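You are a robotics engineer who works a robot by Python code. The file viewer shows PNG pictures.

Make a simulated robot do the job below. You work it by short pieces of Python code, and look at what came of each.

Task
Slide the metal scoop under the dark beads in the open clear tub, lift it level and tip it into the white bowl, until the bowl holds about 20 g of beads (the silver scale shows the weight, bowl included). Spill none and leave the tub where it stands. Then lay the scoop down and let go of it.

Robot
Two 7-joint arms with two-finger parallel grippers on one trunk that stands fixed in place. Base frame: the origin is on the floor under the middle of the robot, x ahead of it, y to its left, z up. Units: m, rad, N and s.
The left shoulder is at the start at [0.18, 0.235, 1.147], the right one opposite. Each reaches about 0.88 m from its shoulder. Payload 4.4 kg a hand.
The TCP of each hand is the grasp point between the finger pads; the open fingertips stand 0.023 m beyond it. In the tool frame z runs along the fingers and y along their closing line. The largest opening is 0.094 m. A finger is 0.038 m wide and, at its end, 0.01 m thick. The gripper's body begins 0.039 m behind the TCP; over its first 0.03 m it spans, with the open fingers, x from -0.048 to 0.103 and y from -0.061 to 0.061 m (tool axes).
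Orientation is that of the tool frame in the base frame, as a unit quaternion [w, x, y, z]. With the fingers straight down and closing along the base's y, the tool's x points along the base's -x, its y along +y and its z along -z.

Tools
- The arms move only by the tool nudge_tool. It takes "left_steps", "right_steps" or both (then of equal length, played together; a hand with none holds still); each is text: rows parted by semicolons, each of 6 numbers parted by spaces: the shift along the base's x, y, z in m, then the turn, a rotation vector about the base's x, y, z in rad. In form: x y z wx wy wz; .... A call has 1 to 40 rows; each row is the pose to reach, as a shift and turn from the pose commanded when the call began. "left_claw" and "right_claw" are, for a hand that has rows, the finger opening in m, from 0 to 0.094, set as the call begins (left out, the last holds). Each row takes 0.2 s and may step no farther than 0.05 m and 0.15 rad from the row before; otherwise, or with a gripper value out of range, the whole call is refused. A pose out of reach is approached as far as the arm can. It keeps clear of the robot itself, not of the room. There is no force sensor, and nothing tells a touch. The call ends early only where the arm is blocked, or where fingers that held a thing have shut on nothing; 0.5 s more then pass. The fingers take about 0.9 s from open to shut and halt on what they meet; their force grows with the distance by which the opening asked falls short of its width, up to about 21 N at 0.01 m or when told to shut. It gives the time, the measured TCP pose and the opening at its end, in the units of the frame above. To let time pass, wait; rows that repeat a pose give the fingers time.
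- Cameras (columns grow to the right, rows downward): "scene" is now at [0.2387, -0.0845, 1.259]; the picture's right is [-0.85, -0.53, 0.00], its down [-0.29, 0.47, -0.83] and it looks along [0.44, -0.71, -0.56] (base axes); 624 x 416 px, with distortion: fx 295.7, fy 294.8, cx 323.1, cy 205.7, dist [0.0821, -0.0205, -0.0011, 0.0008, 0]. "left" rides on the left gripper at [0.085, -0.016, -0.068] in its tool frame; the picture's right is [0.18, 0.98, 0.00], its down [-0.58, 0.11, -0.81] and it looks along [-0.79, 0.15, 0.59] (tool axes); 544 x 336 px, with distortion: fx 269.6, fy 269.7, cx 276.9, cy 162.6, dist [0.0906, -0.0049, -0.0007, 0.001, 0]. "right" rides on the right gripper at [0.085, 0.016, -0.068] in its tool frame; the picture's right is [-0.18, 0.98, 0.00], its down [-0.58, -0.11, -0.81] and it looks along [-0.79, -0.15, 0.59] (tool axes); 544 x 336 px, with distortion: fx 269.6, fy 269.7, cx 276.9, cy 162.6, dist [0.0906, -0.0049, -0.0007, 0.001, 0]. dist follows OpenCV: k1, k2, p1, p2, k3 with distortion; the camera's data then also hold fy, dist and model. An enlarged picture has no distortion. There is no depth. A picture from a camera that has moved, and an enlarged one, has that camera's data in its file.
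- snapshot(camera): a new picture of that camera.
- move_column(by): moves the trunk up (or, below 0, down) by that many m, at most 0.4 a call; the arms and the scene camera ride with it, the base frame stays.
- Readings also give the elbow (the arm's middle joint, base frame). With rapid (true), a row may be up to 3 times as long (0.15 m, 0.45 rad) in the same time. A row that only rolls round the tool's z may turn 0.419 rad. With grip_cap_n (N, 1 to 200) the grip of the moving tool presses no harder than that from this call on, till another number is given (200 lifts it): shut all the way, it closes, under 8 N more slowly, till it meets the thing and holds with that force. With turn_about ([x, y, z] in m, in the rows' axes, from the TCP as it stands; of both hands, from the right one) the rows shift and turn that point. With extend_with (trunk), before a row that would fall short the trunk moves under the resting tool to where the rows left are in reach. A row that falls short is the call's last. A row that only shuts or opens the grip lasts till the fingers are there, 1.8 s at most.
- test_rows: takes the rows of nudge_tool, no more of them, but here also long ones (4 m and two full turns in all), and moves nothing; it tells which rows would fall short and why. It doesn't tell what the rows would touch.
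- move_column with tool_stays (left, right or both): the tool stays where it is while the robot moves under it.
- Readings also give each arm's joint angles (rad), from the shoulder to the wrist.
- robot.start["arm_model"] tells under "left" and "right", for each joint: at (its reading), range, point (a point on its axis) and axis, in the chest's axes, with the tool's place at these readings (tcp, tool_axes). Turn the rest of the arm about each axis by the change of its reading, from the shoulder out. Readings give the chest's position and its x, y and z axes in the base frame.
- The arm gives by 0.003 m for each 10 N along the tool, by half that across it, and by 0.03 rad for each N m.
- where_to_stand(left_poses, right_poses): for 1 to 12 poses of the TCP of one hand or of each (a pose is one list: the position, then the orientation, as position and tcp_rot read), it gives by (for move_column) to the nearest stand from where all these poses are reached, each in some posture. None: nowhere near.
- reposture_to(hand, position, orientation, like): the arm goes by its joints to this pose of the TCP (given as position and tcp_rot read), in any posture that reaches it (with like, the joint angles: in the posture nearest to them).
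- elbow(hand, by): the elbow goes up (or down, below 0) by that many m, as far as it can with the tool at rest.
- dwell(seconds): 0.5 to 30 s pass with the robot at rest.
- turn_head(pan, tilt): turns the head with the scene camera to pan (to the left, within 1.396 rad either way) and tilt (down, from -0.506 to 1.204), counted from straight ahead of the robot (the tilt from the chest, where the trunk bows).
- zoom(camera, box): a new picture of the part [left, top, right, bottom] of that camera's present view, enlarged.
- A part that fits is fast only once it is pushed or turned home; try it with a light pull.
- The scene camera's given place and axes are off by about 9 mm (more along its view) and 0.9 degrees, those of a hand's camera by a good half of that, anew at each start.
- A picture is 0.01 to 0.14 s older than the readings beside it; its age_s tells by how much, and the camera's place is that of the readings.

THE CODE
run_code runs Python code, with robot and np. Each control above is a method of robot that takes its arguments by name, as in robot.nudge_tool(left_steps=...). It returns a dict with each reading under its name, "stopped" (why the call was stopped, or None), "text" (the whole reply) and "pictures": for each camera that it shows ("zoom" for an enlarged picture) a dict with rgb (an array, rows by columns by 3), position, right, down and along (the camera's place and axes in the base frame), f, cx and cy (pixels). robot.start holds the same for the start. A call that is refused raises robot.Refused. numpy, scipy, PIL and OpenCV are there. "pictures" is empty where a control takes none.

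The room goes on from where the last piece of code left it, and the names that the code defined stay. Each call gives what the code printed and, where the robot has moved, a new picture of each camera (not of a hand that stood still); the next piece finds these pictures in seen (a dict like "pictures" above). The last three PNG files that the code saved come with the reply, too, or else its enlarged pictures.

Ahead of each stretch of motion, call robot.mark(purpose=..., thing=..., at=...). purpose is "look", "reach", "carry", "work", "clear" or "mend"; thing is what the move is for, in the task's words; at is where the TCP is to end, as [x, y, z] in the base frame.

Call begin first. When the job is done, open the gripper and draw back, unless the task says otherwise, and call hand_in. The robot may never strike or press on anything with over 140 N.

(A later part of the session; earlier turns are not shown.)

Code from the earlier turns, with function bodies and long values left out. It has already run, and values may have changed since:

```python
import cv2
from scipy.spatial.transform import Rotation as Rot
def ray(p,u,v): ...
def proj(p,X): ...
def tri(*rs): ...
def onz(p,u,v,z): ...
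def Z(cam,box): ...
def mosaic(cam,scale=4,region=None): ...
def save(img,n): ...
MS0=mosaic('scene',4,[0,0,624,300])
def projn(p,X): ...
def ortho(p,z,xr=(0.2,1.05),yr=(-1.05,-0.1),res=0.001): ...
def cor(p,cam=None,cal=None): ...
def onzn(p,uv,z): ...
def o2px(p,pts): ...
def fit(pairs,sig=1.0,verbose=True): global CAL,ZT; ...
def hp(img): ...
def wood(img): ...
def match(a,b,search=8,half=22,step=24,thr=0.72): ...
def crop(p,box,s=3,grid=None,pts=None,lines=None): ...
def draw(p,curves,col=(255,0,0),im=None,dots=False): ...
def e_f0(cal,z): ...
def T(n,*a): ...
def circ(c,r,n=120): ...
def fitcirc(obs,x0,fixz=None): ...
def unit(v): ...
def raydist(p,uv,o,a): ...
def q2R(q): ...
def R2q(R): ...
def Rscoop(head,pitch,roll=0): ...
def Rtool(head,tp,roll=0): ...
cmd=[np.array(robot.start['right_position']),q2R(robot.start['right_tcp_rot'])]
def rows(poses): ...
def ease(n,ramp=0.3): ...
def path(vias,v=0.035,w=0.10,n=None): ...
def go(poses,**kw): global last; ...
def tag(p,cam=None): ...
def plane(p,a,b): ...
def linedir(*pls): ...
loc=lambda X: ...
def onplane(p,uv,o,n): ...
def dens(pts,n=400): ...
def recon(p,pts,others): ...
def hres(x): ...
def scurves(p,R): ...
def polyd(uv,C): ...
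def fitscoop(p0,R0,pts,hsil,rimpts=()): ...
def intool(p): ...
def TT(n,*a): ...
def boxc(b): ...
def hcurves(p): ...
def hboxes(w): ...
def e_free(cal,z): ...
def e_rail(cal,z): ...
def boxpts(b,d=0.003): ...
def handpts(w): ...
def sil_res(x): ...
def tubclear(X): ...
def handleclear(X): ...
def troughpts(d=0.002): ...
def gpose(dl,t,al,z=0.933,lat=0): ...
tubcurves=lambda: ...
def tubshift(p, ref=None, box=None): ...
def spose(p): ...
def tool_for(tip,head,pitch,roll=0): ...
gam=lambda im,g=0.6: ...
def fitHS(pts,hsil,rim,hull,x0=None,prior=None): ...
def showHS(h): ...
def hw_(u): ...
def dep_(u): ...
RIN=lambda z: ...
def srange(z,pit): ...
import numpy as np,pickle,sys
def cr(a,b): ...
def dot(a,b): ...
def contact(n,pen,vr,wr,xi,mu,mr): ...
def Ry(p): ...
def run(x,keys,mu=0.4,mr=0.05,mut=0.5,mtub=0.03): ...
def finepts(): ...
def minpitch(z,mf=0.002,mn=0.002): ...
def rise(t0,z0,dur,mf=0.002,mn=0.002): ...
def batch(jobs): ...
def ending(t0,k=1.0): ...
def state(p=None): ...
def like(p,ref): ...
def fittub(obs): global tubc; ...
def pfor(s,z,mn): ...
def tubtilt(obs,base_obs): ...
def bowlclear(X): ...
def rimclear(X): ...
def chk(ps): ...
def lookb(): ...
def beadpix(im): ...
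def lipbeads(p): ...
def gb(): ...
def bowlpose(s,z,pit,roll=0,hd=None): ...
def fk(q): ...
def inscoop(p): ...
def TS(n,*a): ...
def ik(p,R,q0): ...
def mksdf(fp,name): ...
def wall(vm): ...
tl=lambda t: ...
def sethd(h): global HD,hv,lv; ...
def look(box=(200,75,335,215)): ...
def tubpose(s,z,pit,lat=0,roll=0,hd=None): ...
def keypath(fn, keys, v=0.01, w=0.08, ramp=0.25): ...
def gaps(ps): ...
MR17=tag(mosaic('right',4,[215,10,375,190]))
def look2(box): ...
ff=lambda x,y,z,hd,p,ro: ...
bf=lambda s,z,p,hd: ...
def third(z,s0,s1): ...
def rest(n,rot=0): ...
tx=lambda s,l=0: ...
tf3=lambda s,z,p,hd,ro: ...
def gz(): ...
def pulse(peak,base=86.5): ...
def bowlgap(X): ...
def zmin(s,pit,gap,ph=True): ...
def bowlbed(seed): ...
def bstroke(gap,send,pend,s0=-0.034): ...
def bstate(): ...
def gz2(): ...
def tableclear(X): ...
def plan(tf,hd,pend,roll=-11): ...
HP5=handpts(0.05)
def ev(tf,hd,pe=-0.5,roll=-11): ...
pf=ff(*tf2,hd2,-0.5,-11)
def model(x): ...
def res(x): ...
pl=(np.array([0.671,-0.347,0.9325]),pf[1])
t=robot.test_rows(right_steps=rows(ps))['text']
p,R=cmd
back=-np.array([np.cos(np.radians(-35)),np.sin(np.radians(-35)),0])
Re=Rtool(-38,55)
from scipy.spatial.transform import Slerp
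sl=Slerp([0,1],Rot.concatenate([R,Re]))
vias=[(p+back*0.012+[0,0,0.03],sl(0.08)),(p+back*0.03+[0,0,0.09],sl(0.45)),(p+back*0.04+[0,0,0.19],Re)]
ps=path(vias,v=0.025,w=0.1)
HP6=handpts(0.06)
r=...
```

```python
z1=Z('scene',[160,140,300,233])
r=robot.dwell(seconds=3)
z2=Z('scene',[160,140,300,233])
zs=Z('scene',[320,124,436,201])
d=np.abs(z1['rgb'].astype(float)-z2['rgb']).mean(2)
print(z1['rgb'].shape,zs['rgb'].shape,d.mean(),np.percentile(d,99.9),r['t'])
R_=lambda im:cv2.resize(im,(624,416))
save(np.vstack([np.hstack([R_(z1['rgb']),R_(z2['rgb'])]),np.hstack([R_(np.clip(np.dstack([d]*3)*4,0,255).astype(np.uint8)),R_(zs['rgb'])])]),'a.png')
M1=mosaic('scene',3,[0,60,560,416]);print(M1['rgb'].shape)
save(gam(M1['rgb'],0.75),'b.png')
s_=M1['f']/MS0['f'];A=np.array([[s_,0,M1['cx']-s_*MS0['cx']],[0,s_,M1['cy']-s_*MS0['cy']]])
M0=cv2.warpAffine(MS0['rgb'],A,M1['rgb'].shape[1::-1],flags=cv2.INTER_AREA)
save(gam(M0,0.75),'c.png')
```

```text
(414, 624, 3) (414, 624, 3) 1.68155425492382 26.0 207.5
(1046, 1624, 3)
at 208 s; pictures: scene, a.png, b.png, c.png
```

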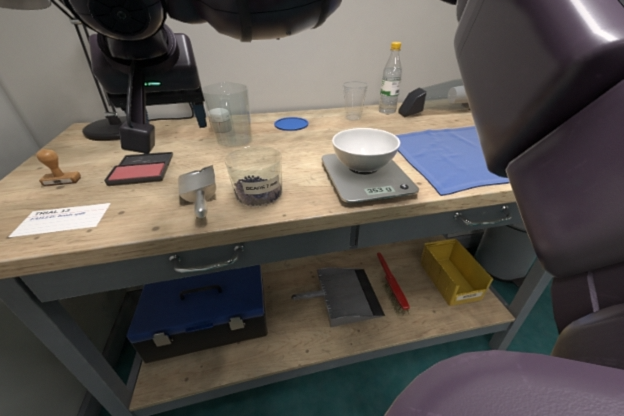

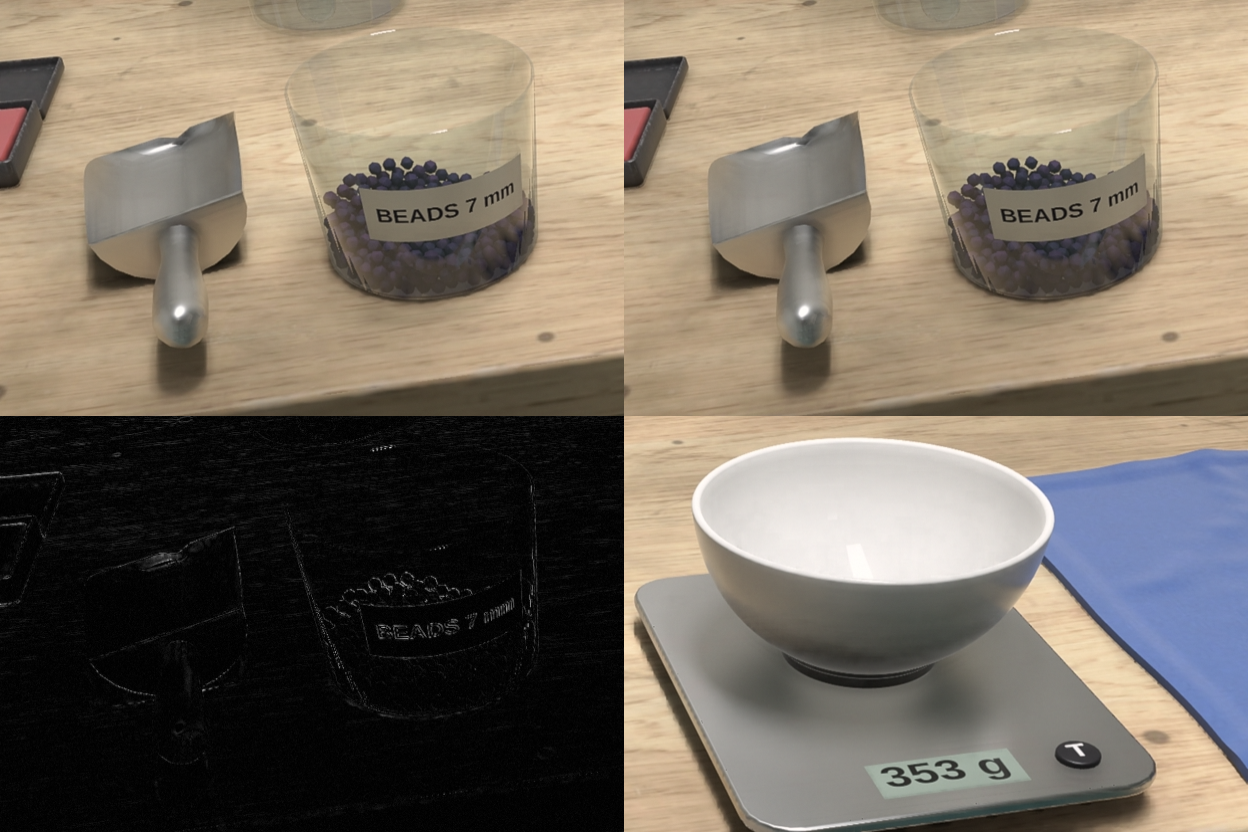

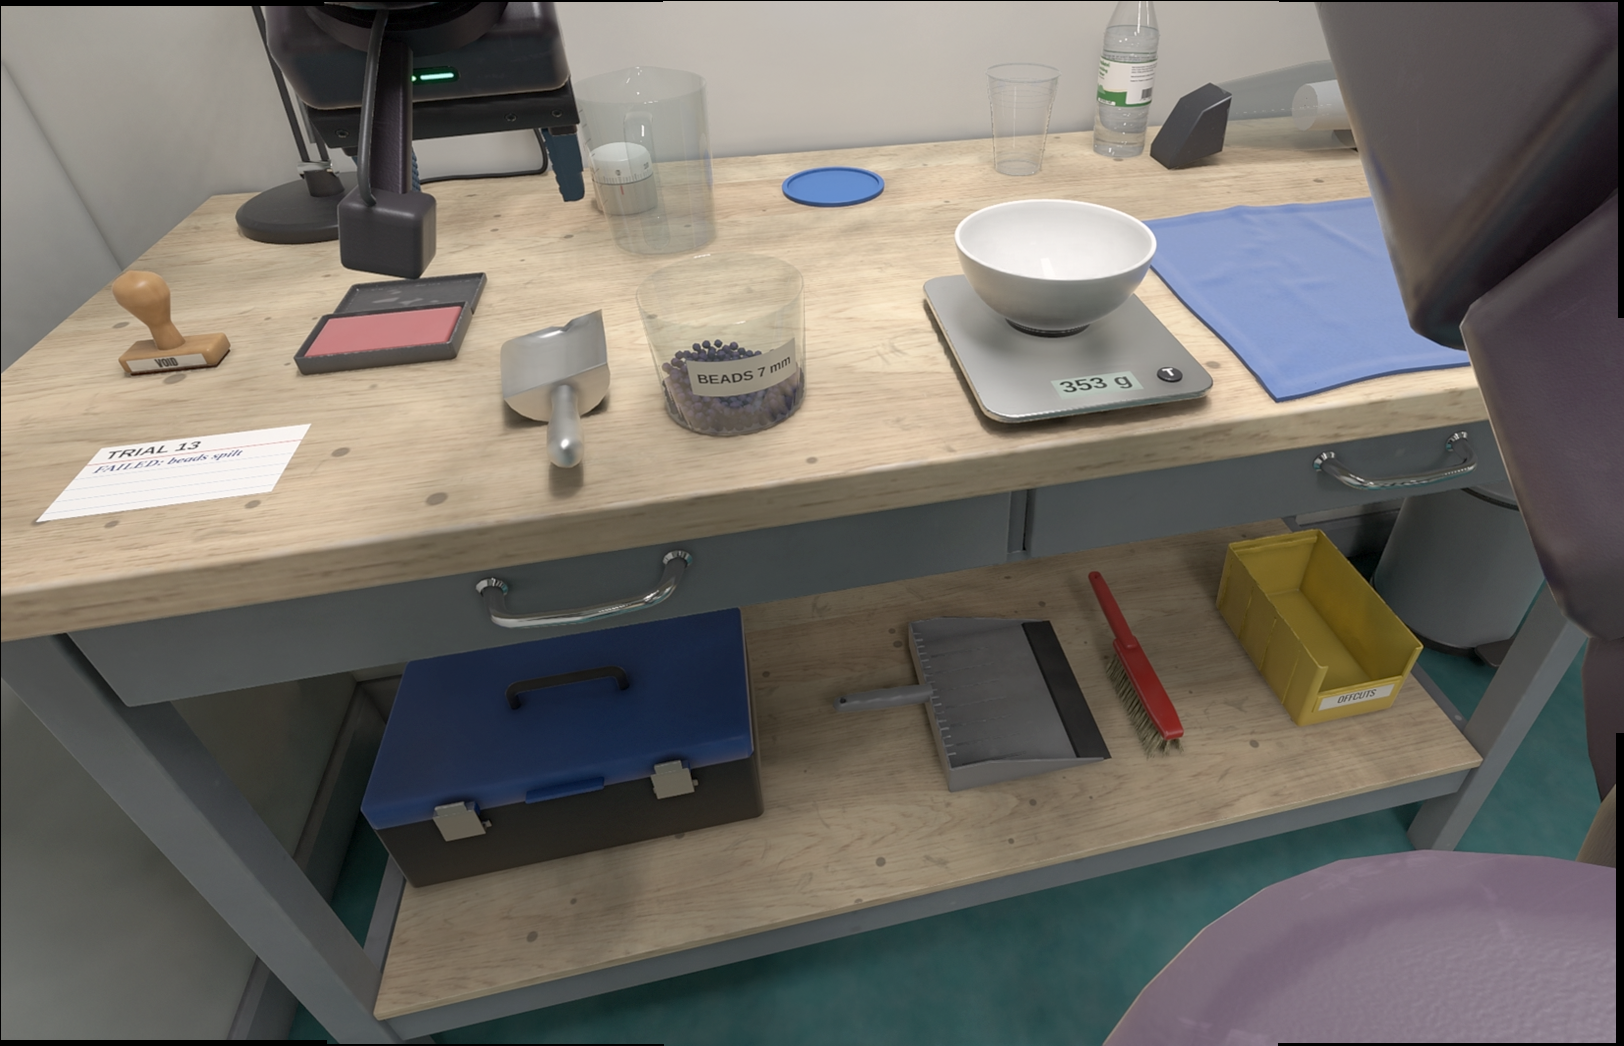

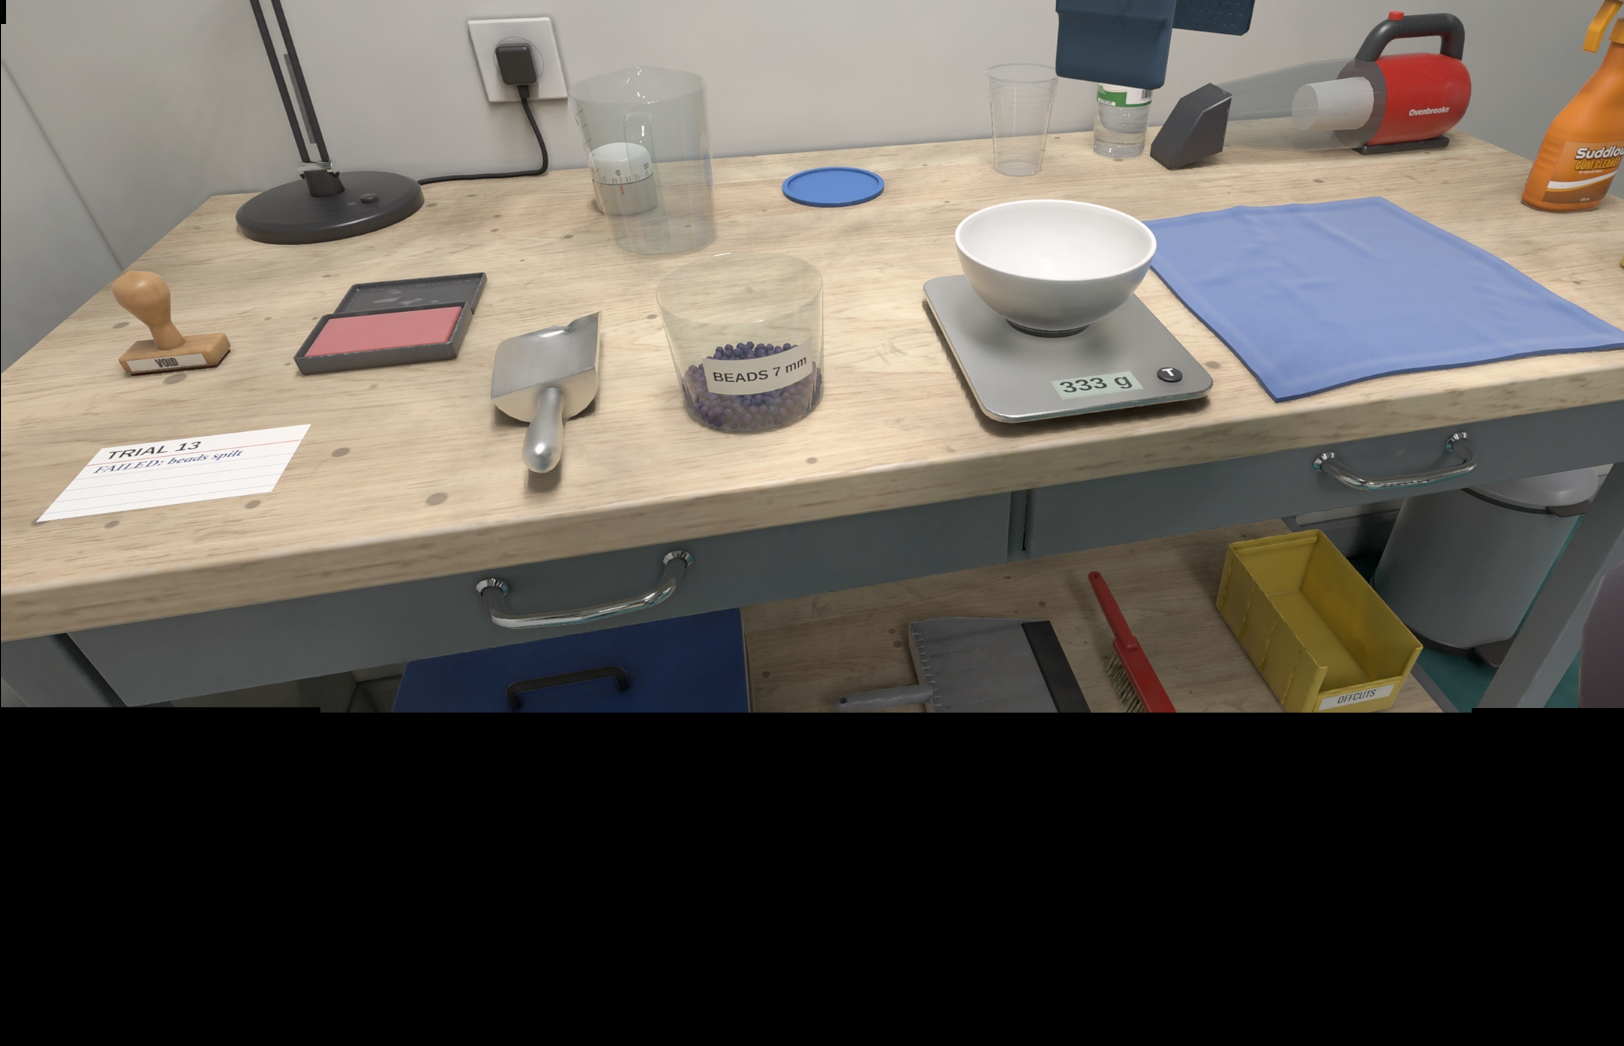

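Request:
hand_in()

```text
Handed in.
```

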